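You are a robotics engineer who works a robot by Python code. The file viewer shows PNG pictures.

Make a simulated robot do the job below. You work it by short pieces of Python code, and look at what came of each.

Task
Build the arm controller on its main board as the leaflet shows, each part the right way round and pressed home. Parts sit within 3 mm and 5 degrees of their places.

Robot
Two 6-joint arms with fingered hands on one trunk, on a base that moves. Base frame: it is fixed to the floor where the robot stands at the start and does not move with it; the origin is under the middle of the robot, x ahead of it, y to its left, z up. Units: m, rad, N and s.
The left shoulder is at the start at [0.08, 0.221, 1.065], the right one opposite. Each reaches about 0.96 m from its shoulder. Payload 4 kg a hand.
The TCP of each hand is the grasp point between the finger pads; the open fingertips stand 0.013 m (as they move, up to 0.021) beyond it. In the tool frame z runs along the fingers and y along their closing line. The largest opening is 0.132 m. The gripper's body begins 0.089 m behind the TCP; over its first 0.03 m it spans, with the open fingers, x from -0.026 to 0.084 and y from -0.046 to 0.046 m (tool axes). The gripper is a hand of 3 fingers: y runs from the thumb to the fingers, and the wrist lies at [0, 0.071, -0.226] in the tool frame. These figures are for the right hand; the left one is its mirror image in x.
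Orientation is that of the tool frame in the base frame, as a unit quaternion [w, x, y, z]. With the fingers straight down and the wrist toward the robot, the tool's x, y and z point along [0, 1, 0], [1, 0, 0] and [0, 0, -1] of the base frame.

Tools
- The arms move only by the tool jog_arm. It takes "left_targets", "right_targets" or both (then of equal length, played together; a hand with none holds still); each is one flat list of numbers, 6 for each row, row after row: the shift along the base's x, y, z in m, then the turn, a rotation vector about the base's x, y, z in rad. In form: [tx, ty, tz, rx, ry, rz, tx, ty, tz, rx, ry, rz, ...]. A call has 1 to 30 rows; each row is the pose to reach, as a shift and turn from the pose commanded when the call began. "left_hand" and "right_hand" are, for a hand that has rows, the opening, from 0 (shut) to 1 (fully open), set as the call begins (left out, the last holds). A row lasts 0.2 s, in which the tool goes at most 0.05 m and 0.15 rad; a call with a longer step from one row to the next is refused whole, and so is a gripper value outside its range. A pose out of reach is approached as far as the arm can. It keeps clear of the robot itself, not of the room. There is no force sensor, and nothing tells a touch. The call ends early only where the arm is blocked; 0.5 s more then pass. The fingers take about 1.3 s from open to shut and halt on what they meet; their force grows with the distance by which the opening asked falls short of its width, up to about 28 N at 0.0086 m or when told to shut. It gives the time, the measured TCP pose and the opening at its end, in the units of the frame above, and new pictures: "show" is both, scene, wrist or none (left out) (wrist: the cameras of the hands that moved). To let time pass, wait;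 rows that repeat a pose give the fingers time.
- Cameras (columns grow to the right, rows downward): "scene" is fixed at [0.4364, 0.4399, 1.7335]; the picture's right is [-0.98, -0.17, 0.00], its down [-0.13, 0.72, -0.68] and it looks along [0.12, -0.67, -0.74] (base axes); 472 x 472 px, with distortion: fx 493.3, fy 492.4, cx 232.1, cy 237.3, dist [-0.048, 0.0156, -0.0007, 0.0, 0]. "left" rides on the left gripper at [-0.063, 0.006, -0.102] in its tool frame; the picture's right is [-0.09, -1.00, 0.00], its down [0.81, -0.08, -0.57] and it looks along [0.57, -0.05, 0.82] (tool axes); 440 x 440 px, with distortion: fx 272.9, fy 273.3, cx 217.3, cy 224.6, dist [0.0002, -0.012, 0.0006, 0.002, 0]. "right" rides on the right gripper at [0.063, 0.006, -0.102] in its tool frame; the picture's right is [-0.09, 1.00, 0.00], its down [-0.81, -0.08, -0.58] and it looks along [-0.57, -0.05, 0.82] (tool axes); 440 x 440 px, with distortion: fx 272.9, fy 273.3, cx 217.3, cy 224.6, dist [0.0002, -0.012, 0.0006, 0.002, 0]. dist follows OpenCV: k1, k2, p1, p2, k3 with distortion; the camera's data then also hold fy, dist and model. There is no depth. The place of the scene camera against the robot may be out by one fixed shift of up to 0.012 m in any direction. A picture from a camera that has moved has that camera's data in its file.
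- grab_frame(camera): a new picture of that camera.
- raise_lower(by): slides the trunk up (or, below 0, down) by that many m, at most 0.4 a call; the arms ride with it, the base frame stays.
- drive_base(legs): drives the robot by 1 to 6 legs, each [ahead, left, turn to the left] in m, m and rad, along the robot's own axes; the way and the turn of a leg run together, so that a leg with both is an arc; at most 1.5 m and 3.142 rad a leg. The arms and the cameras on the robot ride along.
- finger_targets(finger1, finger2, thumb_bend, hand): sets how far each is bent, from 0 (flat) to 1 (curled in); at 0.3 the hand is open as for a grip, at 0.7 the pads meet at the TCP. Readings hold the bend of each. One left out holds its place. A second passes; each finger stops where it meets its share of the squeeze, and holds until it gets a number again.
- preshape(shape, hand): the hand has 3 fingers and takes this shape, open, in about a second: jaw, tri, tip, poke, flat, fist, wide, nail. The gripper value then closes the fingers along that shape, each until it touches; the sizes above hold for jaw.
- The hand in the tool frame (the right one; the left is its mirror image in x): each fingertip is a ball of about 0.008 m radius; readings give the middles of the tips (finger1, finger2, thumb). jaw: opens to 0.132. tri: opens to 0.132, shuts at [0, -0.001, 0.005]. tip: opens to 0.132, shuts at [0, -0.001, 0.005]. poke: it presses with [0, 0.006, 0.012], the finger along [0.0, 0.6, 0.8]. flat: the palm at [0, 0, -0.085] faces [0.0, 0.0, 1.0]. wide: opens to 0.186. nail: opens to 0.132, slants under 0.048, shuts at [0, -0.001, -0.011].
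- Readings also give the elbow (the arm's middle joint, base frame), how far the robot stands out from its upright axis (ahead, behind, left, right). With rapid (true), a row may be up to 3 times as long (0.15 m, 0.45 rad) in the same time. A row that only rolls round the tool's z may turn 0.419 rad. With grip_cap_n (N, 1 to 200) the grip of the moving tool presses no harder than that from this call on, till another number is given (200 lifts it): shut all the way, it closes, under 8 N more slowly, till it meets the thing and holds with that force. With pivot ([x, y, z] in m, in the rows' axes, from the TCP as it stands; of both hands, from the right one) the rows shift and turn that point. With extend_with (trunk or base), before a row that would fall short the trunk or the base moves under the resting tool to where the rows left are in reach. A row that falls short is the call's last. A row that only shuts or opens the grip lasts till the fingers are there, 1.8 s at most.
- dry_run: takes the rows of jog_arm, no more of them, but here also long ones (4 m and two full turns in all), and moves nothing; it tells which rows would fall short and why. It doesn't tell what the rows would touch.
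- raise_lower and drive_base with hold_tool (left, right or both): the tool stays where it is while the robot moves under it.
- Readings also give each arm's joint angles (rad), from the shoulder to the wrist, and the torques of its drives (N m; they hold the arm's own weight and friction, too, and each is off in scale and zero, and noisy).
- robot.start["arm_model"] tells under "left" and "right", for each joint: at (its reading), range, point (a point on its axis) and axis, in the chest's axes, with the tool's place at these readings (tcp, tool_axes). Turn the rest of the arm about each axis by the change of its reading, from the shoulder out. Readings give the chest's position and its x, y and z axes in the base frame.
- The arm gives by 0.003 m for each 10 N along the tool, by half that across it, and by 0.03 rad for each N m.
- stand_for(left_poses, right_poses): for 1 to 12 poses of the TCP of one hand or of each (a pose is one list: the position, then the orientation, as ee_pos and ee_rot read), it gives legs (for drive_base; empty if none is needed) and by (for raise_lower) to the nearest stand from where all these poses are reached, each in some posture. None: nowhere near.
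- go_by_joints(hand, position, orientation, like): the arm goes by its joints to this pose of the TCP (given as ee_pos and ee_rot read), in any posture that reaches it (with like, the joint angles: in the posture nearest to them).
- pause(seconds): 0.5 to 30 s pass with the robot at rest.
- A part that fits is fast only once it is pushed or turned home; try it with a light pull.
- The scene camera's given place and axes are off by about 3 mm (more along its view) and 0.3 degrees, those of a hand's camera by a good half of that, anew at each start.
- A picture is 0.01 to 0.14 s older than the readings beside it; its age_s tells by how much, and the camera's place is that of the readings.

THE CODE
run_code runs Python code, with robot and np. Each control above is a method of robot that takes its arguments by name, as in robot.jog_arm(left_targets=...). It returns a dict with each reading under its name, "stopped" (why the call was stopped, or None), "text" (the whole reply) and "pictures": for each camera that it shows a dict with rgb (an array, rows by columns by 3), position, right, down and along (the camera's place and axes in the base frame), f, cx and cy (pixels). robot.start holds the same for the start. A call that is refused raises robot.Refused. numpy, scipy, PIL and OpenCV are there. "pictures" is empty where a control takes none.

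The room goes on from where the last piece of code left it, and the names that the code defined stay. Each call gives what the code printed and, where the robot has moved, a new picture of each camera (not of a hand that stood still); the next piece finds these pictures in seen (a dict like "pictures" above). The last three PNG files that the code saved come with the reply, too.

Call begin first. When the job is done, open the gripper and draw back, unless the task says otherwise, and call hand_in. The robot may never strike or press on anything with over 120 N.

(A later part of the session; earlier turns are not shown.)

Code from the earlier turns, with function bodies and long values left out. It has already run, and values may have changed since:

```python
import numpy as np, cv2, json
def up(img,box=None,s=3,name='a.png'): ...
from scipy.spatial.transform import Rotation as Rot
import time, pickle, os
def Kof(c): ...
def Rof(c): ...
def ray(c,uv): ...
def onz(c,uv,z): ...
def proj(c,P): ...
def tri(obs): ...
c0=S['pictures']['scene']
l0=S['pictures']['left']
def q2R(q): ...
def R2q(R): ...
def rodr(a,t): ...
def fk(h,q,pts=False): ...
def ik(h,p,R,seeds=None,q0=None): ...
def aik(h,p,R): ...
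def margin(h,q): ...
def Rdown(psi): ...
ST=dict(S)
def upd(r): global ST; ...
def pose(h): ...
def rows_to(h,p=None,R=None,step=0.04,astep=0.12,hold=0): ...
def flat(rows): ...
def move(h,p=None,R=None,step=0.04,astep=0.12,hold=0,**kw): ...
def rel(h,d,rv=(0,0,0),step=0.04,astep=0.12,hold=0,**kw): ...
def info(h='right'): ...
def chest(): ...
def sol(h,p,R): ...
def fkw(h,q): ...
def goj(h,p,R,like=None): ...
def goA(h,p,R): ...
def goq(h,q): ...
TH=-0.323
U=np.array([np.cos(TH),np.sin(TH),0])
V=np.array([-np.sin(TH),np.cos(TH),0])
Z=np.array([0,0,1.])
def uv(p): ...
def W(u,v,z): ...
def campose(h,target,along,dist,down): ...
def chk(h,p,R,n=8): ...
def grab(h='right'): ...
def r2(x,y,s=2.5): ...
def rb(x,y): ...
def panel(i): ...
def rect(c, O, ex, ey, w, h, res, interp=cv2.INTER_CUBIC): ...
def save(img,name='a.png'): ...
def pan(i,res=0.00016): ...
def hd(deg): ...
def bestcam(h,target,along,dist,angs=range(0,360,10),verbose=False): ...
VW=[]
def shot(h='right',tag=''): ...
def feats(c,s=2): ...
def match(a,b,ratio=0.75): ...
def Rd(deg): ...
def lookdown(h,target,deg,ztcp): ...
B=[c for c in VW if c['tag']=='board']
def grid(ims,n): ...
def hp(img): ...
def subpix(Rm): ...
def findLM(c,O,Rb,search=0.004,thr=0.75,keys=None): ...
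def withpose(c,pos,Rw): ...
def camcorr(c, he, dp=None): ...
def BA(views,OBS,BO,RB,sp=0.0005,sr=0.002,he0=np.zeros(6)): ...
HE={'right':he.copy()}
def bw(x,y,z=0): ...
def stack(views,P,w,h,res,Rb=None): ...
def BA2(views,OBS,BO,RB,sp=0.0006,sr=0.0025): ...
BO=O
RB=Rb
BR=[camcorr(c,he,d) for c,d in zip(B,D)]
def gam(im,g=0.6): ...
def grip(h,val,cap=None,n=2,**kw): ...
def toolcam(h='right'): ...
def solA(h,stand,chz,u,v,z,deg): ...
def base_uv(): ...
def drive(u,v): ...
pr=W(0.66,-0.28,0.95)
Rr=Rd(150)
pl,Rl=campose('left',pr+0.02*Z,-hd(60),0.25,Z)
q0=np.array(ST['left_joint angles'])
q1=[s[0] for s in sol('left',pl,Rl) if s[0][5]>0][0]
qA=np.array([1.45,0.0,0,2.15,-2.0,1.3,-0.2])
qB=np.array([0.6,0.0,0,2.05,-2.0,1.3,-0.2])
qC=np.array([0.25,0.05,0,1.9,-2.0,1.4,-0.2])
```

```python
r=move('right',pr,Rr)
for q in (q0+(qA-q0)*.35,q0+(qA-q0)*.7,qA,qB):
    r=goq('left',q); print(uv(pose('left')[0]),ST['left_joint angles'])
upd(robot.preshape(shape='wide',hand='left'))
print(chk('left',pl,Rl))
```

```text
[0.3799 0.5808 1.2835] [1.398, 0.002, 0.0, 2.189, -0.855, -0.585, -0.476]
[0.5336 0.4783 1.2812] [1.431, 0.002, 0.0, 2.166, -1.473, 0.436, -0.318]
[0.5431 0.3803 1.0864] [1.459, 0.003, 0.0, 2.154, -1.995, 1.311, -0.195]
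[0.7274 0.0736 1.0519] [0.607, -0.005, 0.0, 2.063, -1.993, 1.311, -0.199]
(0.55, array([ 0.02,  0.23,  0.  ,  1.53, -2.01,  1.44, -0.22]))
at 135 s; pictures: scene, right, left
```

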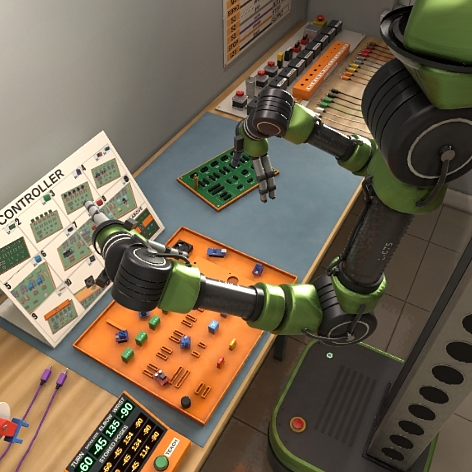

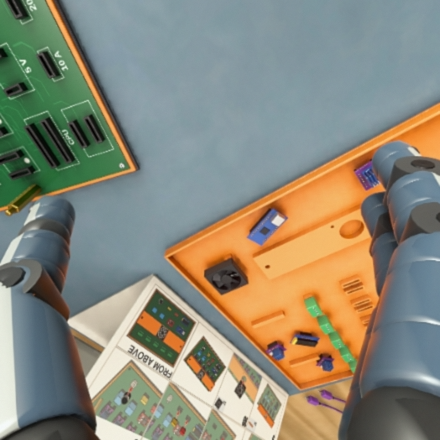

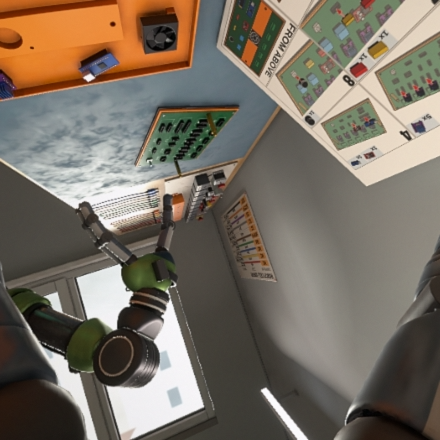

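```python
pl,Rl=campose('left',pr+0.02*Z,-hd(60),0.21,Z); print(uv(pl),chk('left',pl,Rl))
r=move('left',pl,Rl)
out=[]
for sh,val in (('jaw',0.11),('jaw',0.25),('tip',0.11),('nail',0.11)):
    if ST['right_shape']!=sh: upd(robot.preshape(shape=sh,hand='right'))
    grip('right',val,n=5); c=shot('left',tag='fingers'); p,R=pose('right'); print(ST['right_fingertips'])
    o=gam(rect(c,p+R@np.array([0,0,-0.025]),R[:,1],-R[:,2],0.14,0.10,0.0002).astype(np.float32),0.6).copy()
    for yy in range(-60,61,10): cv2.line(o,(int(349.5+yy*5),0),(int(349.5+yy*5),499),(255,255,0) if yy else (255,0,0),1)
    for zz in range(-70,21,10): cv2.line(o,(0,int(249.5+(zz+25)*5)),(699,int(249.5+(zz+25)*5)),(255,255,0) if zz else (255,0,0),1)
    out.append(o)
save(grid(out,2))
```

```text
[ 0.7056 -0.2017  0.9625] (0.53, array([-0.06,  0.18,  0.  ,  1.6 , -2.04,  1.38, -0.17]))
[[0.0118, 0.0152, 0.0051], [-0.0119, 0.015, 0.0044], [0.0, -0.0161, 0.0043]]
[[0.0124, 0.0239, 0.0048], [-0.0116, 0.0241, 0.0047], [-0.0001, -0.0262, 0.0045]]
[[0.0127, 0.0151, 0.0054], [-0.0122, 0.0147, 0.005], [0.0004, -0.0161, 0.004]]
[[0.0127, 0.0155, -0.0117], [-0.0122, 0.0155, -0.0102], [0.0002, -0.0158, -0.0128]]
at 152 s; pictures: scene, right, left, a.png
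```

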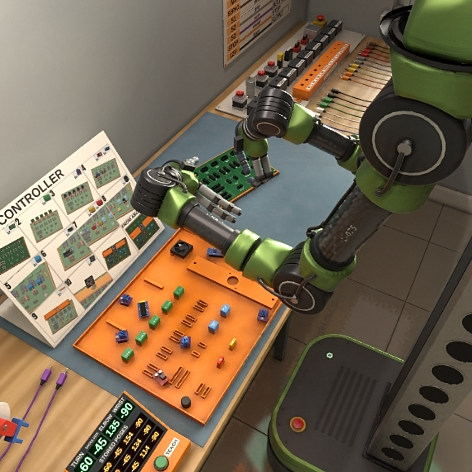

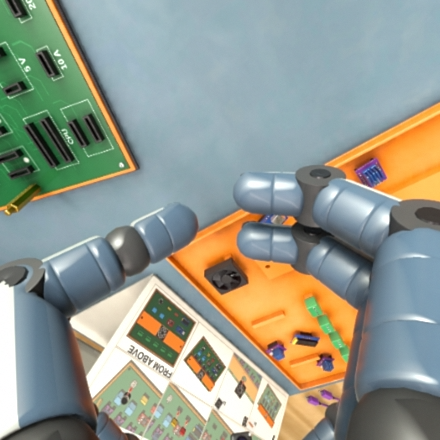

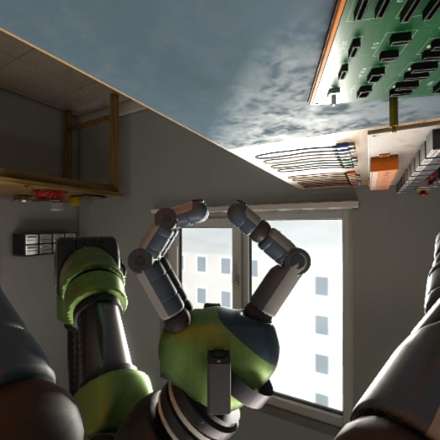

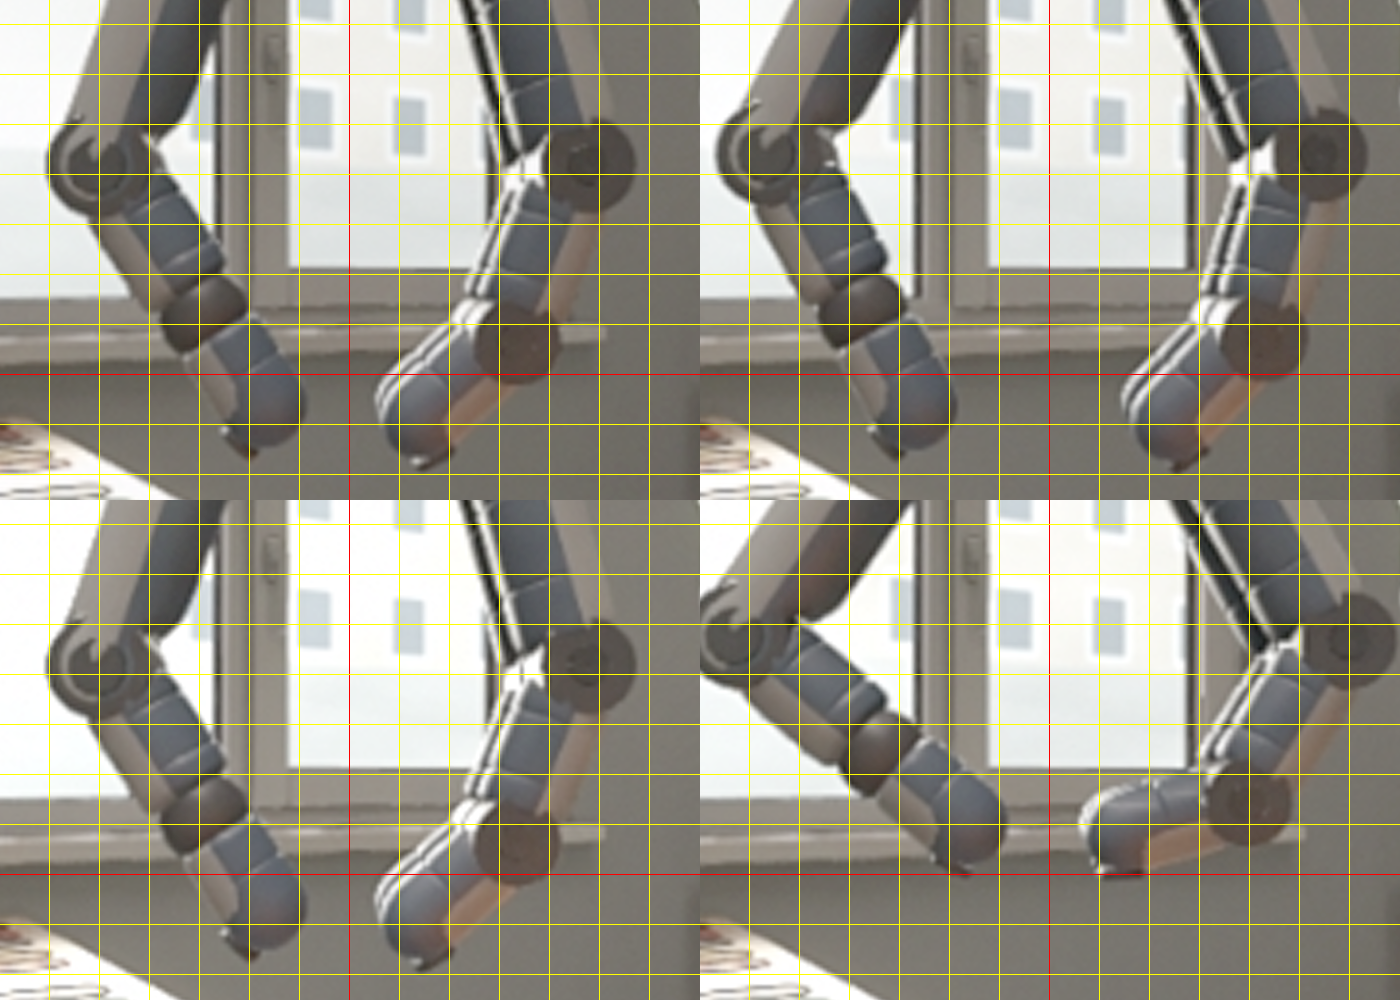

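```python
upd(robot.preshape(shape='wide',hand='right'))
r=goq('left',qB); r=goq('left',qA)
SS=6
def box(cx,cy,z0,sx,sy,h,name='b'):
    return dict(poly=np.array([[cx-sx/2,cy-sy/2],[cx+sx/2,cy-sy/2],[cx+sx/2,cy+sy/2],[cx-sx/2,cy+sy/2]])*1e-3,z0=z0*1e-3,z1=(z0+h)*1e-3,name=name,g=1)
def cyl(cx,cy,z0,d,h,name='c',n=24,ph=0):
    a=np.arange(n)*2*np.pi/n+ph
    return dict(poly=np.c_[cx+d/2*np.cos(a),cy+d/2*np.sin(a)]*1e-3,z0=z0*1e-3,z1=(z0+h)*1e-3,name=name,g=max(1,n//8))
def ring(cx,cy,z0,ix,iy,w,h,name='r'):
    return [box(cx,cy+(iy+w)/2,z0,ix+2*w,w,h,name),box(cx,cy-(iy+w)/2,z0,ix+2*w,w,h,name),box(cx+(ix+w)/2,cy,z0,w,iy+0.02,h,name),box(cx-(ix+w)/2,cy,z0,w,iy+0.02,h,name)]
def faces(prims,O,R):
    out=[]
    for p in prims:
        n=len(p['poly']); lo=O+np.c_[p['poly'],np.full(n,p['z0'])]@R.T; hi=O+np.c_[p['poly'],np.full(n,p['z1'])]@R.T
        out.append((hi,R[:,2],(p['name'],'t'))); out.append((lo,-R[:,2],(p['name'],'u')))
        for i in range(n):
            j=(i+1)%n; e=p['poly'][j]-p['poly'][i]; nn=R@np.array([e[1],-e[0],0])/np.hypot(*e)
            out.append((np.array([lo[i],lo[j],hi[j],hi[i]]),nn,(p['name'],i//p['g'])))
    return out
class View:
    def __init__(s,c,bb,S=SS):
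        s.c=c; s.S=S; x0,y0,x1,y1=[int(v) for v in bb]; x0=max(x0,0);y0=max(y0,0);x1=min(x1,440);y1=min(y1,440)
        s.bb=(x0,y0,x1,y1); s.img=c['rgb'][y0:y1,x0:x1].astype(np.float32); s.h,s.w=s.img.shape[:2]
        X,Y=np.meshgrid(np.arange(x0,x1),np.arange(y0,y1)); d=ray(c,np.c_[X.ravel(),Y.ravel()]).reshape(s.h,s.w,3).astype(np.float32)
        s.d1=d; s.d=cv2.resize(d,None,fx=S,fy=S,interpolation=cv2.INTER_LINEAR); s.ids={}; s.valid=np.ones((s.h,s.w),bool)
    def label(s,F):
        S=s.S; C=np.array(s.c['position']); lab=np.zeros((s.h*S,s.w*S),np.int16); zb=np.full(lab.shape,9,np.float32)
        F=[f for f in F if (C-f[0][0])@f[1]>1e-6]
        PX=(proj(s.c,np.vstack([f[0] for f in F]))-s.bb[:2]+.5)*S-.5; k=0
        for P,n,key in F:
            px=PX[k:k+len(P)]; k+=len(P)
            a=np.maximum(np.floor(px.min(0)).astype(int),0); b=np.minimum(np.ceil(px.max(0)).astype(int)+1,[s.w*S,s.h*S])
            if (b<=a).any(): continue
            m=np.zeros((b[1]-a[1],b[0]-a[0]),np.uint8); cv2.fillConvexPoly(m,np.round((px-a)*16).astype(np.int32),1,8,4)
            sl=(slice(a[1],b[1]),slice(a[0],b[0]))
            t=np.float32((P[0]-C)@n)/np.minimum(s.d[sl]@n.astype(np.float32),-1e-6)
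            u=(m>0)&(t<zb[sl]); zb[sl][u]=t[u]; lab[sl][u]=s.ids.setdefault(key,len(s.ids)+1)
        s.zb=zb
        return lab
    def down(s,im,sig): return cv2.GaussianBlur(cv2.resize(im,(s.w,s.h),interpolation=cv2.INTER_AREA),(0,0),sig,borderType=cv2.BORDER_REPLICATE)
    def colours(s,lab,sig,wt=None,grad=True):
        from scipy import ndimage as ndi
        A=s.down((lab>0).astype(np.float32),sig); out=(A<0.04)&s.valid
        if out.sum()<5: out=(A<0.04)|(A<=A.min())
        dist,(iy,ix)=ndi.distance_transform_edt(~out,return_indices=True)
        wv=cv2.GaussianBlur(out.astype(np.float32),(0,0),0.8); bg=cv2.GaussianBlur(s.img*out[...,None],(0,0),0.8)/np.maximum(wv,1e-4)[...,None]
        s.bg=np.where(out[...,None],s.img,bg[iy,ix]); s.use=s.valid&(A>0.04); s.A=A
        ids=[i for i in np.unique(lab) if i>0]; al=[s.down((lab==i).astype(np.float32),sig) for i in ids]
        Yg,Xg=np.mgrid[:s.h,:s.w].astype(np.float32); cols=[]; cen=[]
        for a in al:
            m=a.sum()+1e-6; cx,cy=(a*Xg).sum()/m,(a*Yg).sum()/m; cen.append((cx,cy)); cols+=[a,a*(Xg-cx)/10,a*(Yg-cy)/10]
        M=np.stack([c[s.use] for c in cols],1); y=(s.img-(1-A)[...,None]*s.bg)[s.use]
        w=np.ones(len(y)) if wt is None else wt[s.use]
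        mean=np.median(s.img[s.use],0); reg=np.tile([0.03,0.5 if grad else 1e4,0.5 if grad else 1e4],len(ids)); pri=np.zeros((len(reg),3)); pri[::3]=mean
        for it in range(3):
            co=np.linalg.solve((M*w[:,None]).T@M+np.diag(reg),(M*w[:,None]).T@y+reg[:,None]*pri)
            co[::3]=np.clip(co[::3],0,275)
            w=1/(1+((M@co-y)**2).mean(1)/14**2)
        s.lut=np.zeros((400,3),np.float32); s.lut[1:]=mean; s.lx=np.zeros((400,3),np.float32); s.ly=s.lx.copy()
        for k,i in enumerate(ids):
            s.lx[i]=co[3*k+1]/10; s.ly[i]=co[3*k+2]/10; s.lut[i]=co[3*k]-cen[k][0]*s.lx[i]-cen[k][1]*s.ly[i]
        Ys,Xs=np.mgrid[:s.h*s.S,:s.w*s.S].astype(np.float32); s.Xs=((Xs+.5)/s.S-.5)[...,None]; s.Ys=((Ys+.5)/s.S-.5)[...,None]
    def synth(s,lab,sig):
        im=s.lut[lab]+s.lx[lab]*s.Xs+s.ly[lab]*s.Ys
        im=s.down(np.dstack([im,(lab>0).astype(np.float32)]),sig)
        return im[...,:3]+(1-im[...,3:])*s.bg
def bbox(c,F,pad=6):
    px=proj(c,np.vstack([f[0] for f in F])); return np.r_[np.floor(px.min(0))-pad,np.ceil(px.max(0))+pad]
def fit(cams,model,x0,steps,prior,iters=6,sig=0.55,blurs=(1.2,0.6,0,0,0,0,0,0,0,0),valid=None,S=SS,verbose=False,extra=None):
    # model(x,i)->faces ; prior: sd per parameter around x0
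    x0=np.array(x0,float); x=x0.copy(); steps=np.array(steps,float); prior=np.array(prior,float)
    Vs=[View(c,bbox(c,model(x,i),8),S) for i,c in enumerate(cams)]
    if valid:
        for i,v in enumerate(Vs): v.valid=valid(v,i)
    for it in range(iters):
        Hs=np.diag(1/prior**2); g=-(x-x0)/prior**2; bl=blurs[min(it,len(blurs)-1)]; rms=[]
        for i,v in enumerate(Vs):
            lab=v.label(model(x,i)); v.colours(lab,sig); m0=v.synth(lab,sig); v.m0=m0; v.lab=lab
            vm=v.valid[...,None].astype(np.float32)
            G=(lambda a:cv2.GaussianBlur(a*vm,(0,0),bl)) if bl else (lambda a:a)
            use=v.use
            r=G(v.img-m0)[use]; Jc=[]
            for k in range(len(x)):
                if steps[k]==0: Jc.append(np.zeros(r.size)); continue
                d=np.zeros(len(x)); d[k]=steps[k]
                Jc.append((G(v.synth(v.label(model(x+d,i)),sig)-v.synth(v.label(model(x-d,i)),sig))[use]/(2*steps[k])).ravel())
            Jc=np.array(Jc).T; w=np.repeat(1/(1+(r**2).mean(1)/(20 if bl else 12)**2),3)/(12**2*6)
            Hs=Hs+(Jc*w[:,None]).T@Jc; g=g+(Jc*w[:,None]).T@r.ravel(); rms.append(round(float(np.sqrt(np.median(r**2))),1))
        if extra is not None:
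            e0=extra(x); Je=np.array([(extra(x+np.eye(len(x))[k]*1e-3)-e0)/1e-3 for k in range(len(x))]).T
            Hs=Hs+Je.T@Je; g=g-Je.T@e0
        dx=np.linalg.solve(Hs,g); x=x+dx*(1.0 if bl else 1.4)
        if verbose: print(it,np.round(x,2),rms)
    for i,v in enumerate(Vs):
        v.lab=v.label(model(x,i)); v.colours(v.lab,sig); v.m0=v.synth(v.lab,sig)
    return x,np.sqrt(np.diag(np.linalg.inv(Hs))),Vs
def show(Vs,size=330,g=0.75,synth=True):
    cols=[]
    for v in Vs:
        k=size/max(v.w,v.h); dim=(int(v.w*k),int(v.h*k))
        a=gam(cv2.resize(v.img,dim,interpolation=cv2.INTER_CUBIC),g); l=cv2.resize(v.lab,dim,interpolation=cv2.INTER_NEAREST)
        e=np.zeros(l.shape,bool); e[1:]|=l[1:]!=l[:-1]; e[:,1:]|=l[:,1:]!=l[:,:-1]
        va=cv2.resize(v.valid.astype(np.uint8),dim,interpolation=cv2.INTER_NEAREST)>0
        o=a.copy(); o[e&va]=(255,255,0); o[~va]=o[~va]//2
        pad=lambda im:np.pad(im,((0,size-im.shape[0]),(0,size-im.shape[1]),(0,0)))
        cols.append(np.vstack([pad(o),pad(a)]))
    return np.hstack(cols)
t=time.time()
good=[BR[i] for i in (1,3,6,7,9,10)]
x,sd,Vs=fit(good,lambda x,i:faces(ring(x[0],x[1],0,x[2],x[3],x[4],x[5]),BO,RB),[0,62,19,7.6,1.7,7],[.15]*6,[2]*6,iters=6,verbose=True)
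print(time.time()-t,sd); save(show(Vs,230))
```

```text
0 [ 0.03 62.06 19.05  7.45  1.84  7.01] [2.2, 1.9, 2.0, 2.7, 1.8, 2.1]
1 [ 0.03 62.05 19.25  7.48  1.8   7.2 ] [3.2, 2.7, 3.0, 3.1, 2.6, 3.1]
2 [ 0.05 62.05 19.4   7.55  1.76  7.37] [4.0, 3.4, 3.9, 3.8, 3.1, 4.7]
3 [ 0.08 62.05 19.44  7.54  1.77  7.48] [4.0, 3.4, 3.7, 3.8, 3.0, 4.4]
4 [ 0.11 62.05 19.46  7.54  1.77  7.57] [4.0, 3.5, 3.7, 3.9, 3.1, 4.5]
5 [ 0.12 62.05 19.51  7.56  1.77  7.61] [3.9, 3.6, 3.6, 3.9, 3.1, 4.5]
6.596511125564575 [0.0243 0.0262 0.0561 0.0373 0.0281 0.0397]
at 157 s; pictures: scene, right, left, a.png
```

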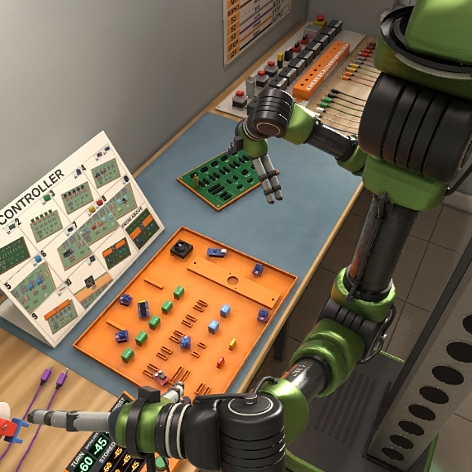

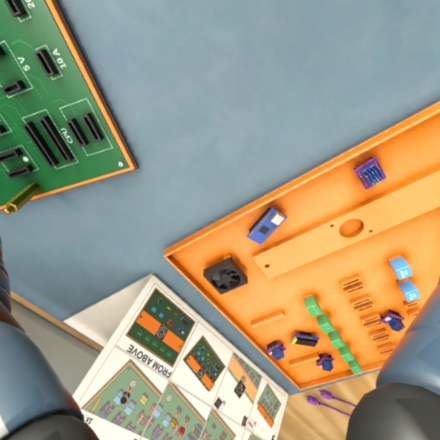

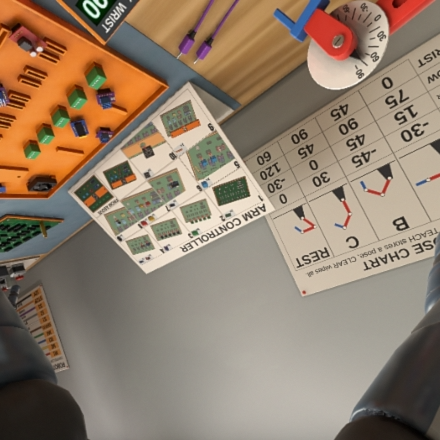

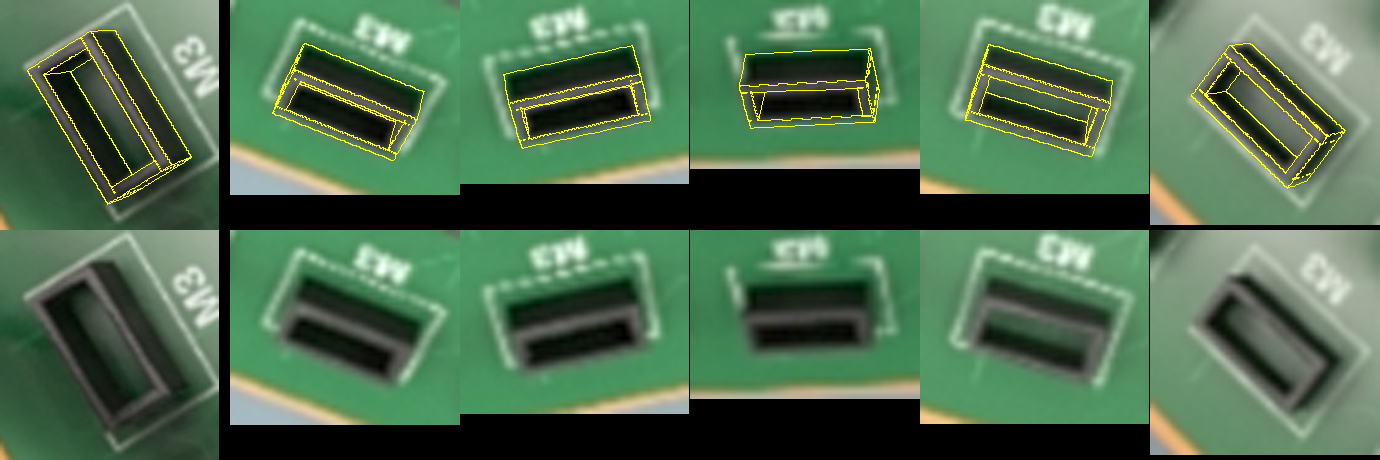

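```python
qP=np.array([1.75,0.0,0,2.15,-2.0,1.3,-0.2]); r=goq('left',qP); print(uv(pose('left')[0]))
def infov(c,P,m=25):
    px=proj(c,P)[0]; return m<px[0]<440-m and m<px[1]<400
def fs(mod,x0,P,it=5):
    cams=[BR[i] for i in (0,1,3,6,7,9,10) if infov(BR[i],bw(*P))]
    x,sd,Vs=fit(cams,lambda x,i:faces(mod(x),BO,RB),x0,[.15]*len(x0),[2]*len(x0),iters=it,S=4); return x,Vs
t=time.time()
for k in (-2,2):
    print('T',k,fs(lambda x:ring(x[0],x[1],0,x[2],x[3],1.75,7.5),[40*k,62,19.5,7.5],(0.04*k,0.062,0))[0])
for k in (-2,0,2):
    print('D',k,fs(lambda x:ring(x[0]-x[4]/2,x[1],0,x[2],x[3],1.75,7.5,'a')+ring(x[0]+x[4]/2,x[1],0,x[2],x[3],1.75,7.5,'b'),[40*k,18,3,21,17],(0.04*k,0.018,0))[0])
print('cpu',fs(lambda x:ring(x[0],x[1]-x[4]/2,0,x[2],x[3],1.75,7.5,'a')+ring(x[0],x[1]+x[4]/2,0,x[2],x[3],1.75,7.5,'b'),[-71.5,-28,39,3,17],(-0.07,-0.028,0))[0])
print('buck',fs(lambda x:ring(x[0]-x[4]/2,x[1],0,x[2],x[3],1.75,7.5,'a')+ring(x[0]+x[4]/2,x[1],0,x[2],x[3],1.75,7.5,'b'),[-10,-28,3,13,25],(-0.01,-0.028,0))[0])
print('oled',fs(lambda x:ring(x[0],x[1]-x[4]/2,0,x[2],x[3],1.75,7.5,'a')+ring(x[0],x[1]+x[4]/2,0,x[2],x[3],1.75,7.5,'b'),[-71.5,-67,21,3,15.5],(-0.07,-0.067,0))[0])
for xx in (40,80): print('relay',fs(lambda x:ring(x[0],x[1],0,x[2],x[3],1.75,7.5),[xx,-28,14.6,10],(xx/1e3,-0.028,0))[0])
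for xx in (-15.5,26): print('fuse',fs(lambda x:ring(x[0],x[1],0,x[2],x[3],1.75,7.5),[xx,-66,14.4,3],(xx/1e3,-0.066,0))[0])
print(time.time()-t)
```

```text
[0.4272 0.439  1.0836]
T -2 [-79.9434  62.1206  19.8173   7.5776]
T 2 [79.9527 62.0202 19.3221  7.4956]
D -2 [-79.9072  18.1577   2.9734  20.8216  17.2096]
D 0 [ 0.0633 17.9458  2.7949 20.4748 17.2037]
D 2 [80.2152 18.0327  2.8884 20.4992 17.2337]
cpu [-72.0443 -28.001   38.5052   2.8428  17.2921]
buck [ -9.9566 -28.0769   2.9027  12.4155  25.9894]
oled [-72.0081 -66.988   20.5254   2.7108  15.8919]
relay [ 40.0216 -28.0183  14.4443   9.7465]
relay [ 79.8671 -28.0186  14.1799   9.6376]
fuse [-15.976  -66.0408  14.3728   2.9403]
fuse [ 25.8904 -66.0477  14.1756   2.8627]
49.589094161987305
at 159 s; pictures: scene, left
```

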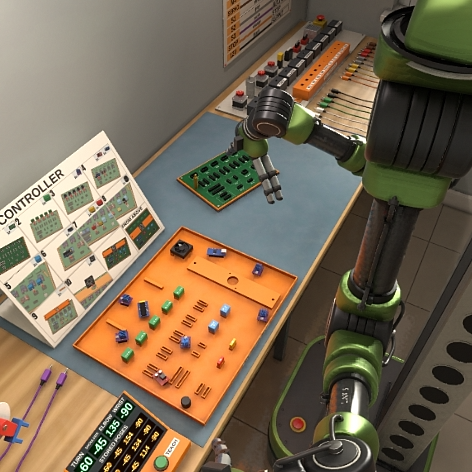

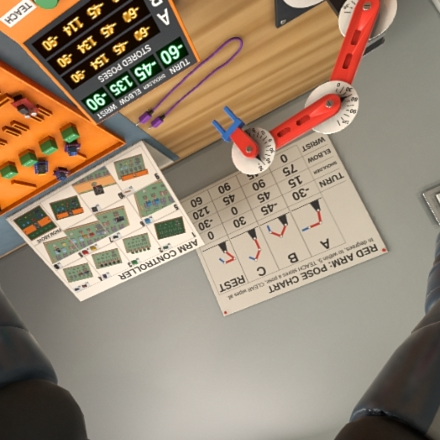

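```python
SH=7.5
def pair(cx,cy,ix,iy,dx,dy,n): return ring(cx-dx/2,cy-dy/2,0,ix,iy,1.7,SH,n+'a')+ring(cx+dx/2,cy+dy/2,0,ix,iy,1.7,SH,n+'b')
SOCK={}
for k in range(5):
    SOCK['T%d'%(k+1)]=ring(40*(k-2),62,0,19.5,7.5,1.7,SH,'sT%d'%k); SOCK['D%d'%(k+1)]=pair(40*(k-2),18,2.9,20.6,17.2,0,'sD%d'%k)
SOCK['cpu']=pair(-72,-28,38.5,2.9,0,17.2,'scpu'); SOCK['buck']=pair(-10,-28,2.9,12.5,26,0,'sbuck'); SOCK['oled']=pair(-72,-67,20.6,2.9,0,16,'soled')
SOCK['R1']=ring(40,-28,0,14.4,9.7,1.7,SH,'sR1'); SOCK['R2']=ring(80,-28,0,14.4,9.7,1.7,SH,'sR2')
SOCK['F1']=ring(-16,-66,0,14.3,2.9,1.7,SH,'sF1'); SOCK['F2']=ring(26,-66,0,14.3,2.9,1.7,SH,'sF2')
def postm(x): return [cyl(x[0],x[1],0,x[2],x[3],'p',6,x[6]),cyl(x[0],x[1],x[3],x[4],x[5],'pp',16)]
for sx in (-1,1):
    cams=[BR[i] for i in (0,2,3,4,5,6,7,8,9,10,11) if infov(BR[i],bw(sx*.108,0.018,0.045),10)]
    x,sd,Vs=fit(cams,lambda x,i:faces(postm(x),BO,RB),[sx*108,18,8,40,4,5,0],[.15]*6+[0.05],[4,4,2,8,2,4,1],iters=8,S=4,blurs=(2,2,1.2,0.6,0)); print(x,sd)
    save(show(Vs[:7],200),'a.png' if sx<0 else 'b.png')
cams=[BR[i] for i in (0,2,3,4,5,6,7,9,10,11)]
x,sd,Vs=fit(cams,lambda x,i:faces([box(x[0],x[1],0,x[2],x[2],x[3],'k'),cyl(x[0],x[1],x[3],x[4],x[5],'sh')],BO,RB),[76,-66,13,7,6,12],[.15]*6,[3]*6,iters=7,S=4,blurs=(2,1.2,0.6,0)); print(x,sd)
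save(show(Vs[:7],200),'c.png')
```

```text
[-108.3652   17.8863   10.1425   41.481     5.3603    3.1204    0.2735] [0.024  0.0251 0.0296 0.0515 0.0627 0.0898 0.0048]
[108.2007  17.79     9.7296  41.2774   4.8595   4.0391  -0.1761] [0.0199 0.0195 0.0257 0.0417 0.0466 0.0809 0.0062]
[ 75.879  -66.0475  12.7228   6.4602   5.622   13.0679] [0.0086 0.0073 0.0129 0.0192 0.0167 0.0311]
at 159 s; pictures: a.png, b.png, c.png
```

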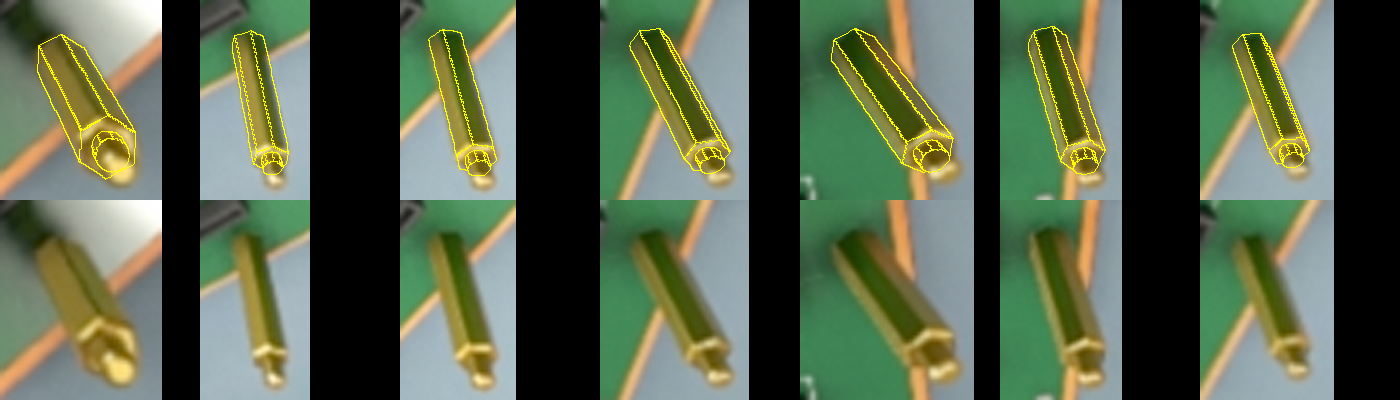

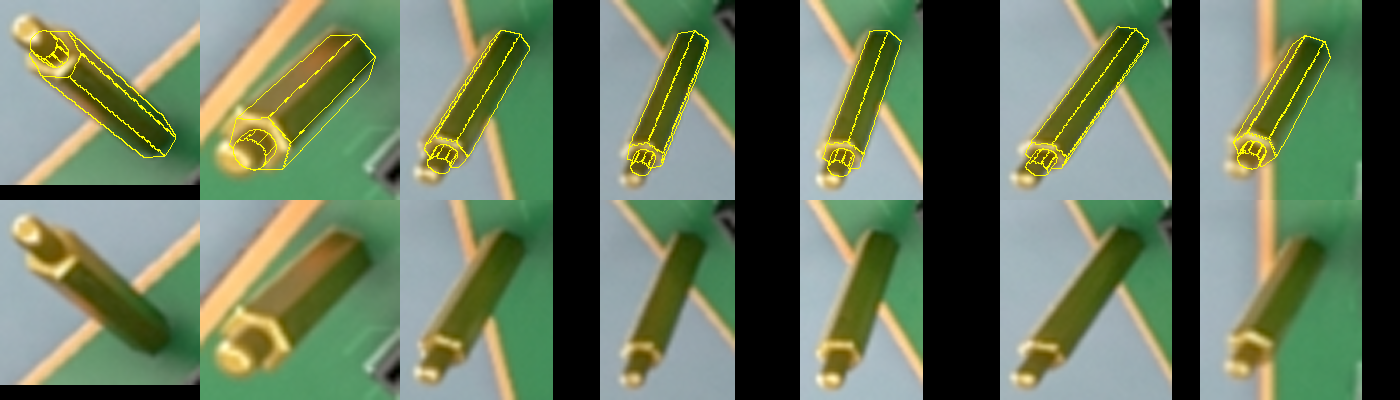

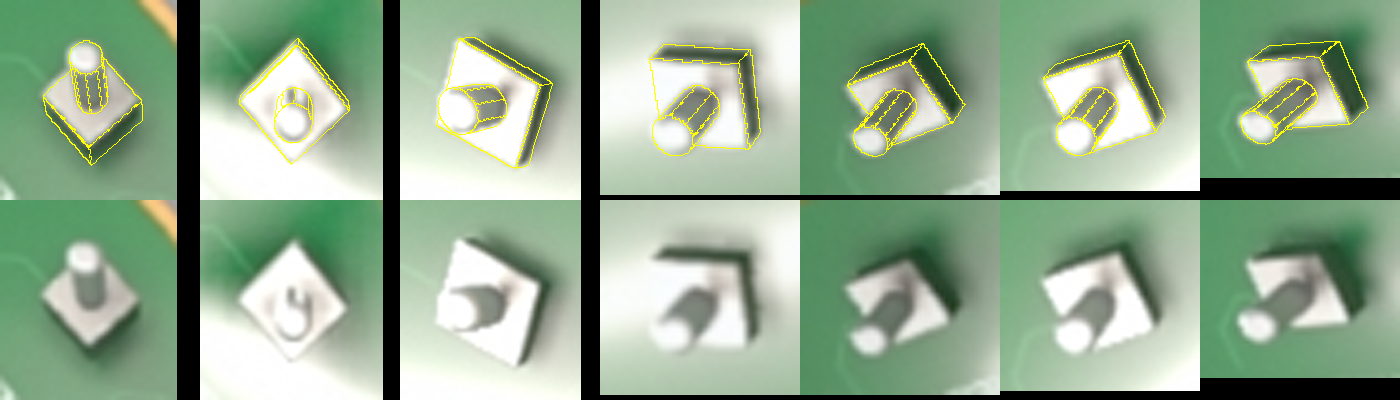

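```python
FIX=sum(SOCK.values(),[])+[cyl(sx*108,18,0,10,42,'p%d'%sx,8) for sx in (-1,1)]+[cyl(sx*108,18,42,5,8,'pp%d'%sx,8) for sx in (-1,1)]+[box(76,-66,0,13,13,6.5,'kb'),cyl(76,-66,6.5,6,13,'sh',8)]
INST={}   # installed parts: name -> (prims, O, R) in board frame
def silmask(c,F,S=2):
    m=np.zeros((440*S,440*S),np.uint8); C=np.array(c['position']); al=np.array(c['along'])
    for P,n,k in F:
        if (C-P[0])@n>0 and ((P-C)@al).min()>0.02:
            px=proj(c,P)
            if np.abs(px-220).max()<420: cv2.fillConvexPoly(m,np.round(((px+.5)*S-.5)*16).astype(np.int32),1,8,4)
    return cv2.resize(m.astype(np.float32),(440,440),interpolation=cv2.INTER_AREA)>0.2
def fingercaps(tips,shape='jaw'):
    caps=[]
    for i,t in enumerate(np.array(tips)):
        if i<2:
            dip=t+[0,0.018,-0.0145]; pip=np.array([t[0],0.048+0.62*(t[1]-0.015),-0.042+0.16*(t[1]-0.015)]); mcp=np.array([t[0],0.028,-0.098])
            if t[1]>0.04: dip=t+[0,0.018-0.2*(t[1]-0.04),-0.0145-0.12*(t[1]-0.04)]; pip=np.array([t[0],0.063+0.3*(t[1]-0.04),-0.046-0.2*(t[1]-0.04)])
            caps+=[(t,dip,0.0082),(dip,pip,0.0098),(pip,mcp,0.012),(t+[0,0.002,0.007],t+[0,0.007,0.005],0.004)]
        else:
            a=-t[1]; pip=np.array([0,-0.050-0.5*(a-0.016),-0.043-0.1*(a-0.016)]); mcp=np.array([0,-0.03,-0.098])
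            caps+=[(t,pip,0.0092),(pip,mcp,0.0135),(t+[0,-0.003,0.008],t+[0,-0.007,0.005],0.004)]
    return caps
_RAYS={}
def capmask(c,caps,mar=0.001,depth=False):
    if 'n' not in _RAYS:
        X,Y=np.meshgrid(np.arange(440),np.arange(440)); cc=withpose(c,np.zeros(3),np.eye(3)); _RAYS['n']=ray(cc,np.c_[X.ravel(),Y.ravel()]).astype(np.float32)
    d=_RAYS['n']; Rw=Rof(c); m=np.full(len(d),9,np.float32)
    for a,b,r in caps:
        a=Rw@(a-c['position']); b=Rw@(b-c['position']); e=b-a
        de=d@e.astype(np.float32); da=d@a.astype(np.float32)
        s=np.clip((da*de-a@e)/np.maximum(e@e-de*de,1e-10),0,1); t=da+s*de
        dist2=(a@a+2*s*(a@e)+s*s*(e@e))-t*t
        hit=(dist2<(r+mar)**2)&(t>0); m[hit]=np.minimum(m[hit],t[hit])
    m=m.reshape(440,440)
    return m if depth else m<9
def ownmask(c,mar=0.002,depth=False):
    m=capmask(toolcam(c['h']),fingercaps(c['tips']),mar,depth)
    return m
def scenefaces(excl=()):
    F=faces(FIX,BO,RB)
    for k,(pr_,O,R) in INST.items():
        if k not in excl: F+=faces(pr_,BO+RB@O,RB@R)
    return F
TR=0.0003; TW,THh=0.2334,0.1734
gx=(np.arange(int(round(TW/TR)))-(int(round(TW/TR))-1)/2)*TR; gy=-(np.arange(int(round(THh/TR)))-(int(round(THh/TR))-1)/2)*TR
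GX,GY=np.meshgrid(gx,gy); GP=np.c_[GX.ravel(),GY.ravel(),np.zeros(GX.size)]
def rectB(c,occ):
    P=BO+GP@RB.T; m=proj(c,P).astype(np.float32).reshape(GX.shape+(2,))
    X=(P-c['position'])@Rof(c).T; ok=((X[:,2]>0.03)&(np.abs(X[:,0])<X[:,2])&(np.abs(X[:,1])<X[:,2])).reshape(GX.shape)
    g=c['rgb'].astype(np.float32); g=0.5*(g[...,0]+g[...,2])
    I=cv2.remap(g,m[...,0],m[...,1],cv2.INTER_CUBIC)
    v=(~occ).astype(np.uint8); v[:2]=0;v[-2:]=0;v[:,:2]=0;v[:,-2:]=0; v=cv2.erode(v,np.ones((3,3),np.uint8))
    M=cv2.remap(v,m[...,0],m[...,1],cv2.INTER_NEAREST).astype(np.float32)*ok
    return I,M
def nblur(I,M,s): return cv2.GaussianBlur(I*M,(0,0),s)/np.maximum(cv2.GaussianBlur(M,(0,0),s),1e-3)
acc=0;ws=0
for i,c in enumerate(BR[:11]):
    occ=silmask(c,scenefaces()); occ[300:,:80]=1; occ[300:,350:]=1
    I,M=rectB(c,occ); lo=nblur(I,M,10); w=M*np.clip((190-lo)/90,0.0,1)*(3 if i==1 else 1)
    acc=acc+w*(I-lo)*np.clip(150/(235-np.minimum(lo,170)),0.8,2); ws=ws+w
TB=(acc/np.maximum(ws,1e-3)).astype(np.float32); TM=(ws>0.4).astype(np.float32)
for sx in (-1,1):
    for sy in (-1,1): TM[(GX-sx*.112)**2+(GY-sy*.081)**2<0.0042**2]=0
def register(c,occ,sp=0.002,sr=0.006,levels=(5,3,3,1.6,1.6,1.0),verbose=False):
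    c0=c; x=np.zeros(6); Pw=BO+GP@RB.T; n=RB[:,2]
    for s in levels:
        cc=withpose(c0,c0['position']+x[:3],Rot.from_rotvec(x[3:]).as_matrix()@Rof(c0).T)
        I,M=rectB(cc,occ); M=M*TM
        Ib=nblur(I,M,s)-nblur(I,M,s*2+3); Tb=nblur(TB,M,s)-nblur(TB,M,s*2+3)
        Me=M*(cv2.GaussianBlur(M,(0,0),s)>0.75)
        gain=np.clip(nblur(Ib*Ib,Me,25)/(nblur(Tb*Tb,Me,25)+1e-2),0.02,4)**.5
        r=Ib/gain-Tb; ty,tx=np.gradient(0.5*(Tb+Ib/gain)); tx/=TR; ty/=-TR
        e=np.sqrt(nblur(r*r,Me,6)); tt=np.sqrt(nblur(Tb*Tb,Me,6)); 
        idx=np.flatnonzero((Me>0)&(np.hypot(tx,ty)*TR>0.6/s))[::2]
        if len(idx)<50: return c0,None
        D=Pw[idx]-cc['position']; G=tx.ravel()[idx,None]*RB[:,0]+ty.ravel()[idx,None]*RB[:,1]
        G=G-((G*D).sum(1)/(D@n))[:,None]*n
        Jm=np.c_[G,np.cross(D,G)]; rr=r.ravel()[idx]; ee=e.ravel()[idx]; t_=tt.ravel()[idx]
        w=1/(ee**2+0.3*np.median(ee)**2)/(1+(ee/(0.7*t_+1e-3))**4)/(8*s*s+20)*np.clip(gain.ravel()[idx]*2,0,1)**2
        Pm=np.diag(1/np.r_[[sp]*3,[sr]*3]**2); Hs=(Jm*w[:,None]).T@Jm+Pm
        x=x+np.linalg.solve(Hs,(Jm*w[:,None]).T@rr-Pm@x)
        ncc=float((Ib*Tb*Me/gain).sum()/np.sqrt((Ib*Ib*Me/gain**2).sum()*(Tb*Tb*Me).sum()))
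        if verbose: print(s,np.round(x*1000,2),round(ncc,2),len(idx))
    cc=withpose(c0,c0['position']+x[:3],Rot.from_rotvec(x[3:]).as_matrix()@Rof(c0).T); cc['cov']=np.linalg.inv(Hs); cc['dx']=x; cc['ncc']=ncc
    return cc,ncc
t=time.time()
for i in (3,7):
    c=camcorr(B[i],HE['right']); occ=silmask(c,scenefaces())|ownmask(c)
    cc,ncc=register(c,occ,verbose=True); print((cc['position']-BR[i]['position'])*1000,(onz(cc,[(217,224)],.8)-onz(BR[i],[(217,224)],.8))*1000,np.sqrt(np.diag(cc['cov']))*1000)
print(time.time()-t)
save(np.clip(100+TB*TM*2-60*(1-TM),0,255).astype(np.uint8))
```

```text
5 [-0.66 -0.42  0.2  -0.43 -2.17  3.69] 0.76 99344
3 [-0.91 -0.77  0.4  -0.04 -2.7   5.65] 0.83 93087
3 [-1.03 -0.8   0.42 -0.17 -3.15  6.1 ] 0.84 92804
1.6 [-1.08 -0.86  0.47 -0.01 -3.23  6.4 ] 0.84 78837
1.6 [-1.11 -0.85  0.47 -0.12 -3.33  6.43] 0.84 78740
1.0 [-1.12 -0.84  0.48 -0.17 -3.38  6.45] 0.83 67421
[-0.5701 -0.3532 -0.205 ] [[ 0.0048 -0.0501  0.    ]] [0.0433 0.0496 0.0398 0.1993 0.2261 0.1278]
5 [ 0.26  0.57  0.38  0.18 -0.98 -1.46] 0.78 90807
3 [ 0.53  1.14  0.53 -0.62 -0.97 -2.84] 0.84 87156
3 [ 0.5   1.35  0.58 -0.94 -1.46 -3.15] 0.87 86351
1.6 [ 0.44  1.45  0.64 -1.04 -1.78 -3.34] 0.86 73487
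1.6 [ 0.36  1.49  0.63 -1.13 -2.2  -3.36] 0.86 73451
1.0 [ 0.3   1.51  0.63 -1.17 -2.47 -3.4 ] 0.85 62168
[ 0.006   0.416  -0.2671] [[ 0.0533 -0.0327  0.    ]] [0.0688 0.0683 0.0727 0.3178 0.2593 0.2197]
5.828490257263184
at 159 s; pictures: a.png
```

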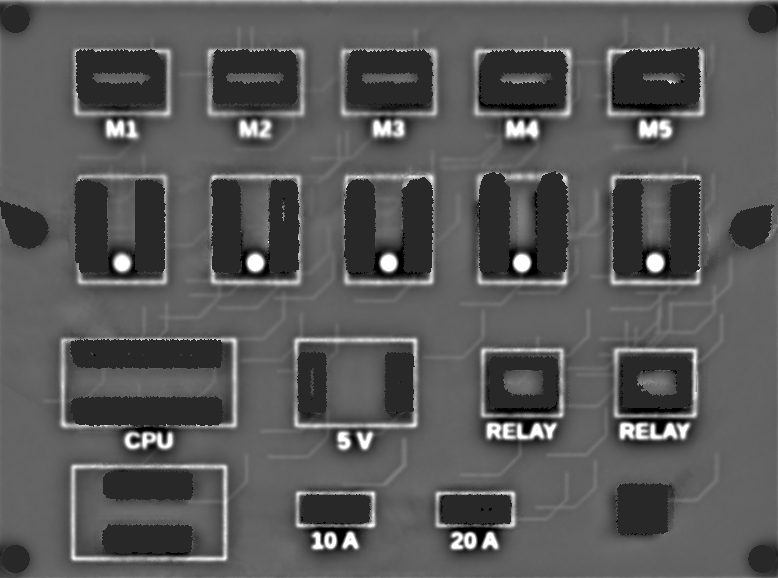

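```python
def cc_(c): return camcorr(c,HE.get(c['h'],np.zeros(6)))
TV=[cc_(c) for c in VW[:4]]
def mosaic(views,ctr,w,h,res,z):
    acc=0;ws=0
    for c in views:
        O=W(ctr[0],ctr[1],z); im=rect(c,O,-V,U,w,h,res).astype(np.float32)
        wm=np.zeros((440,440,3),np.float32); Y,X=np.mgrid[:440,:440]; wm[:]=np.exp(-((X-217)**2+(Y-200)**2)/(2*35.**2))[...,None].astype(np.float32)+1e-30
        d=dict(c); d['rgb']=wm; wt=rect(d,O,-V,U,w,h,res,cv2.INTER_LINEAR); acc=acc+im*wt; ws=ws+wt
    im=(acc/np.maximum(ws,1e-35)).clip(0,255).astype(np.uint8).copy()
    for u in np.arange(np.ceil((ctr[0]-h/2)*20)/20,ctr[0]+h/2,0.05):
        y=int(im.shape[0]/2-(u-ctr[0])/res); cv2.line(im,(0,y),(12,y),(0,0,0),2); cv2.putText(im,'%.2f'%u,(14,y+5),0,0.5,(0,0,0),1)
    for v in np.arange(np.ceil((ctr[1]-w/2)*20)/20,ctr[1]+w/2,0.05):
        x=int(im.shape[1]/2-(v-ctr[1])/res); cv2.line(im,(x,0),(x,12),(0,0,0),2); cv2.putText(im,'%.2f'%v,(x-20,28),0,0.5,(0,0,0),1)
    return im
save(mosaic(TV,(0.655,0.035),0.45,0.36,0.0004,0.797))
```

```text
at 159 s; pictures: a.png
```

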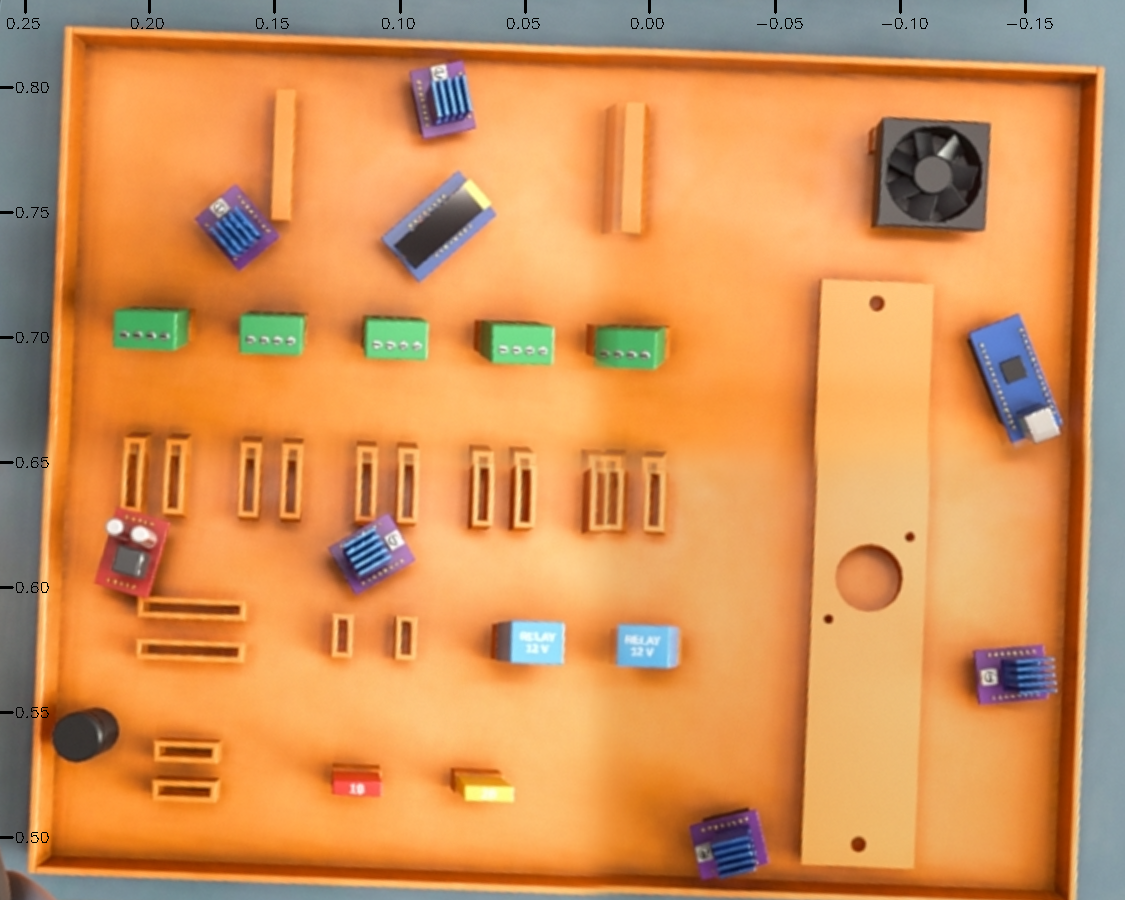

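```python
BYAW=np.degrees(np.arctan2(RB[1,1],RB[0,1])-TH); print(BYAW)
def mA(h,stand,chz,p,R):
    Rz=Rot.from_rotvec([0,0,TH]).as_matrix(); cp=W(stand[0]+0.004,stand[1],chz)
    so=[s for s in aik(h,Rz.T@(np.array(p)-cp),Rz.T@R) if (s[5]<0)==(h=='right')]
    if not so: return -9
    q=so[0]; return min(margin(h,q),q[3]-0.35)
def beststand(poses,vs=np.arange(-0.45,0.16,0.025),us=(0.215,),zs=np.arange(1.25,1.58,0.02),h='right',top=1):
    res=[]
    for u in us:
        for v in vs:
            for z in zs: res.append((min(mA(h,(u,v),z,p,R) for p,R in poses),u,v,z))
    res.sort(reverse=True); return [np.round(r,3) for r in res[:top]]
_fk0={h:fk(h,[0]*7,True) for h in ('left','right')}
_ax={h:[Rot.from_matrix(fk(h,np.eye(7)[i])[1]@_fk0[h][1].T).as_rotvec() for i in (4,5,6)] for h in ('left','right')}
def aik(h,p,R):
    p0,R0,P0=_fk0[h]; w=p+R@(R0.T@(P0[5]-p0)); d=w-P0[1]
    q1=np.arctan2(d[1],d[0]); r=np.hypot(d[0],d[1]); z=d[2]; a=P0[3]-P0[1]; b=P0[5]-P0[3]
    la=np.hypot(a[0],a[2]); lb=np.hypot(b[0],b[2]); D=np.hypot(r,z)
    if D>la+lb-1e-4: return []
    aa=np.arctan2(a[0],-a[2]); ab=np.arctan2(b[0],-b[2]); e=np.arccos(np.clip((D*D-la*la-lb*lb)/(2*la*lb),-1,1))
    q4=e+aa-ab; q2=np.arctan2(r,-z)-np.arctan2(lb*np.sin(e),la+lb*np.cos(e))-aa
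    Rw=(rodr([0,0,1],q1)@rodr([0,-1,0],q2+q4)).T@R@R0.T
    be=np.arccos(np.clip(Rw[2,2],-1,1)); al=np.arctan2(Rw[1,2],Rw[0,2]); ga=np.arctan2(Rw[2,1],-Rw[2,0]); ax=_ax[h]; out=[]
    for s in (np.array([al,be,ga]),np.array([al+np.pi,-be,ga+np.pi])):
        s=(s+np.pi)%(2*np.pi)-np.pi
        out.append(np.array([q1 if h=='left' else -q1,q2,0,q4,s[0]*np.sign(ax[0][2]),s[1]*np.sign(ax[1][1]),s[2]*np.sign(ax[2][2])]))
    return out
print(sol('right',*pose('right')),ST['right_joint angles'],sol('left',*pose('left')),ST['left_joint angles'])
Tv=[0.197,0.149,0.101,0.053,0.006]
for i in range(5):
  for k in (0,2,4):
    ps=[(W(0.70,Tv[i],z),Rd(177.8)) for z in (0.80,0.87)]+[(bw(0.04*(k-2),0.062,z),Rd(BYAW+180)) for z in (0.02,0.09)]
    print(i,k,beststand(ps,zs=np.arange(1.2,1.45,0.03)))
```

```text
-18.802343922691872
[(array([-0.51, -0.01,  0.  ,  2.09, -0.59, -1.66, -2.29]), 0.35), (array([-0.51, -0.01,  0.  ,  2.09,  2.55,  1.66,  0.85]), 0.31)] [-0.515, -0.01, 0.0, 2.098, -0.588, -1.663, -2.29] [(array([ 1.75, -0.  ,  0.  ,  2.15,  1.15, -1.29,  2.94]), 0.06), (array([ 1.75, -0.  ,  0.  ,  2.15, -1.99,  1.29, -0.2 ]), 0.12)] [1.758, 0.002, 0.0, 2.143, -1.99, 1.302, -0.202]
0 0 [array([ 0.181,  0.215, -0.15 ,  1.29 ])]
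0 2 [array([0.211, 0.215, 0.15 , 1.38 ])]
0 4 [array([0.32 , 0.215, 0.15 , 1.32 ])]
1 0 [array([ 0.243,  0.215, -0.2  ,  1.26 ])]
1 2 [array([0.211, 0.215, 0.15 , 1.38 ])]
1 4 [array([0.32 , 0.215, 0.15 , 1.32 ])]
2 0 [array([ 0.309,  0.215, -0.2  ,  1.35 ])]
2 2 [array([0.211, 0.215, 0.15 , 1.38 ])]
2 4 [array([0.301, 0.215, 0.15 , 1.32 ])]
3 0 [array([ 0.383,  0.215, -0.275,  1.29 ])]
3 2 [array([ 0.27 ,  0.215, -0.3  ,  1.26 ])]
3 4 [array([0.28 , 0.215, 0.125, 1.35 ])]
4 0 [array([ 0.445,  0.215, -0.275,  1.35 ])]
4 2 [array([ 0.34 ,  0.215, -0.325,  1.29 ])]
4 4 [array([0.255, 0.215, 0.1  , 1.38 ])]
at 159 s; pictures: none, as the robot has not moved
```

```python
def trunk(z,hold=None):
    d=z-ST['chest position'][2]
    if abs(d)>0.008:
        kw={'hold_tool':hold} if hold else {}
        upd(robot.raise_lower(by=float(d),**kw))
r=move('right',W(0.66,-0.2,0.98),Rd(150))
r=drive(0.215,-0.275); trunk(1.33); info()
T0=W(0.698,0.006,0.80); TC5=[]
for deg,z in ((130,0.85),(178,0.85),(205,0.85)):
    p,R=lookdown('right',T0,deg,z); m,q=chk('right',p,R); print(uv(p),m,q)
    if m>0.02: move('right',p,R,hold=1); TC5.append(cc_(shot(tag='T5')))
save(grid([cv2.resize(c['rgb'][110:330,110:330],None,fx=2,fy=2,interpolation=cv2.INTER_CUBIC) for c in TC5],3))
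```

```text
base (array([ 0.2159, -0.2749]), -0.322)
right [ 0.541  -0.471   0.8947] psi 131.6 z [ 0.  0. -1.] w 0.1843 q [-0.695, 0.138, 0.0, 2.016, -0.668, -1.808, -2.204]
[ 0.6618 -0.0194  0.85  ] 0.1 [-1.03  0.71  0.    0.98 -0.69 -1.87 -1.4 ]
[ 0.6926 -0.0379  0.85  ] 0.19 [-0.95  0.53  0.    1.3  -0.57 -1.42 -2.19]
[ 0.7131 -0.0356  0.85  ] 0.32 [-0.88  0.51  0.    1.34 -0.3  -1.21 -2.68]
at 169 s; pictures: scene, right, left, a.png
```

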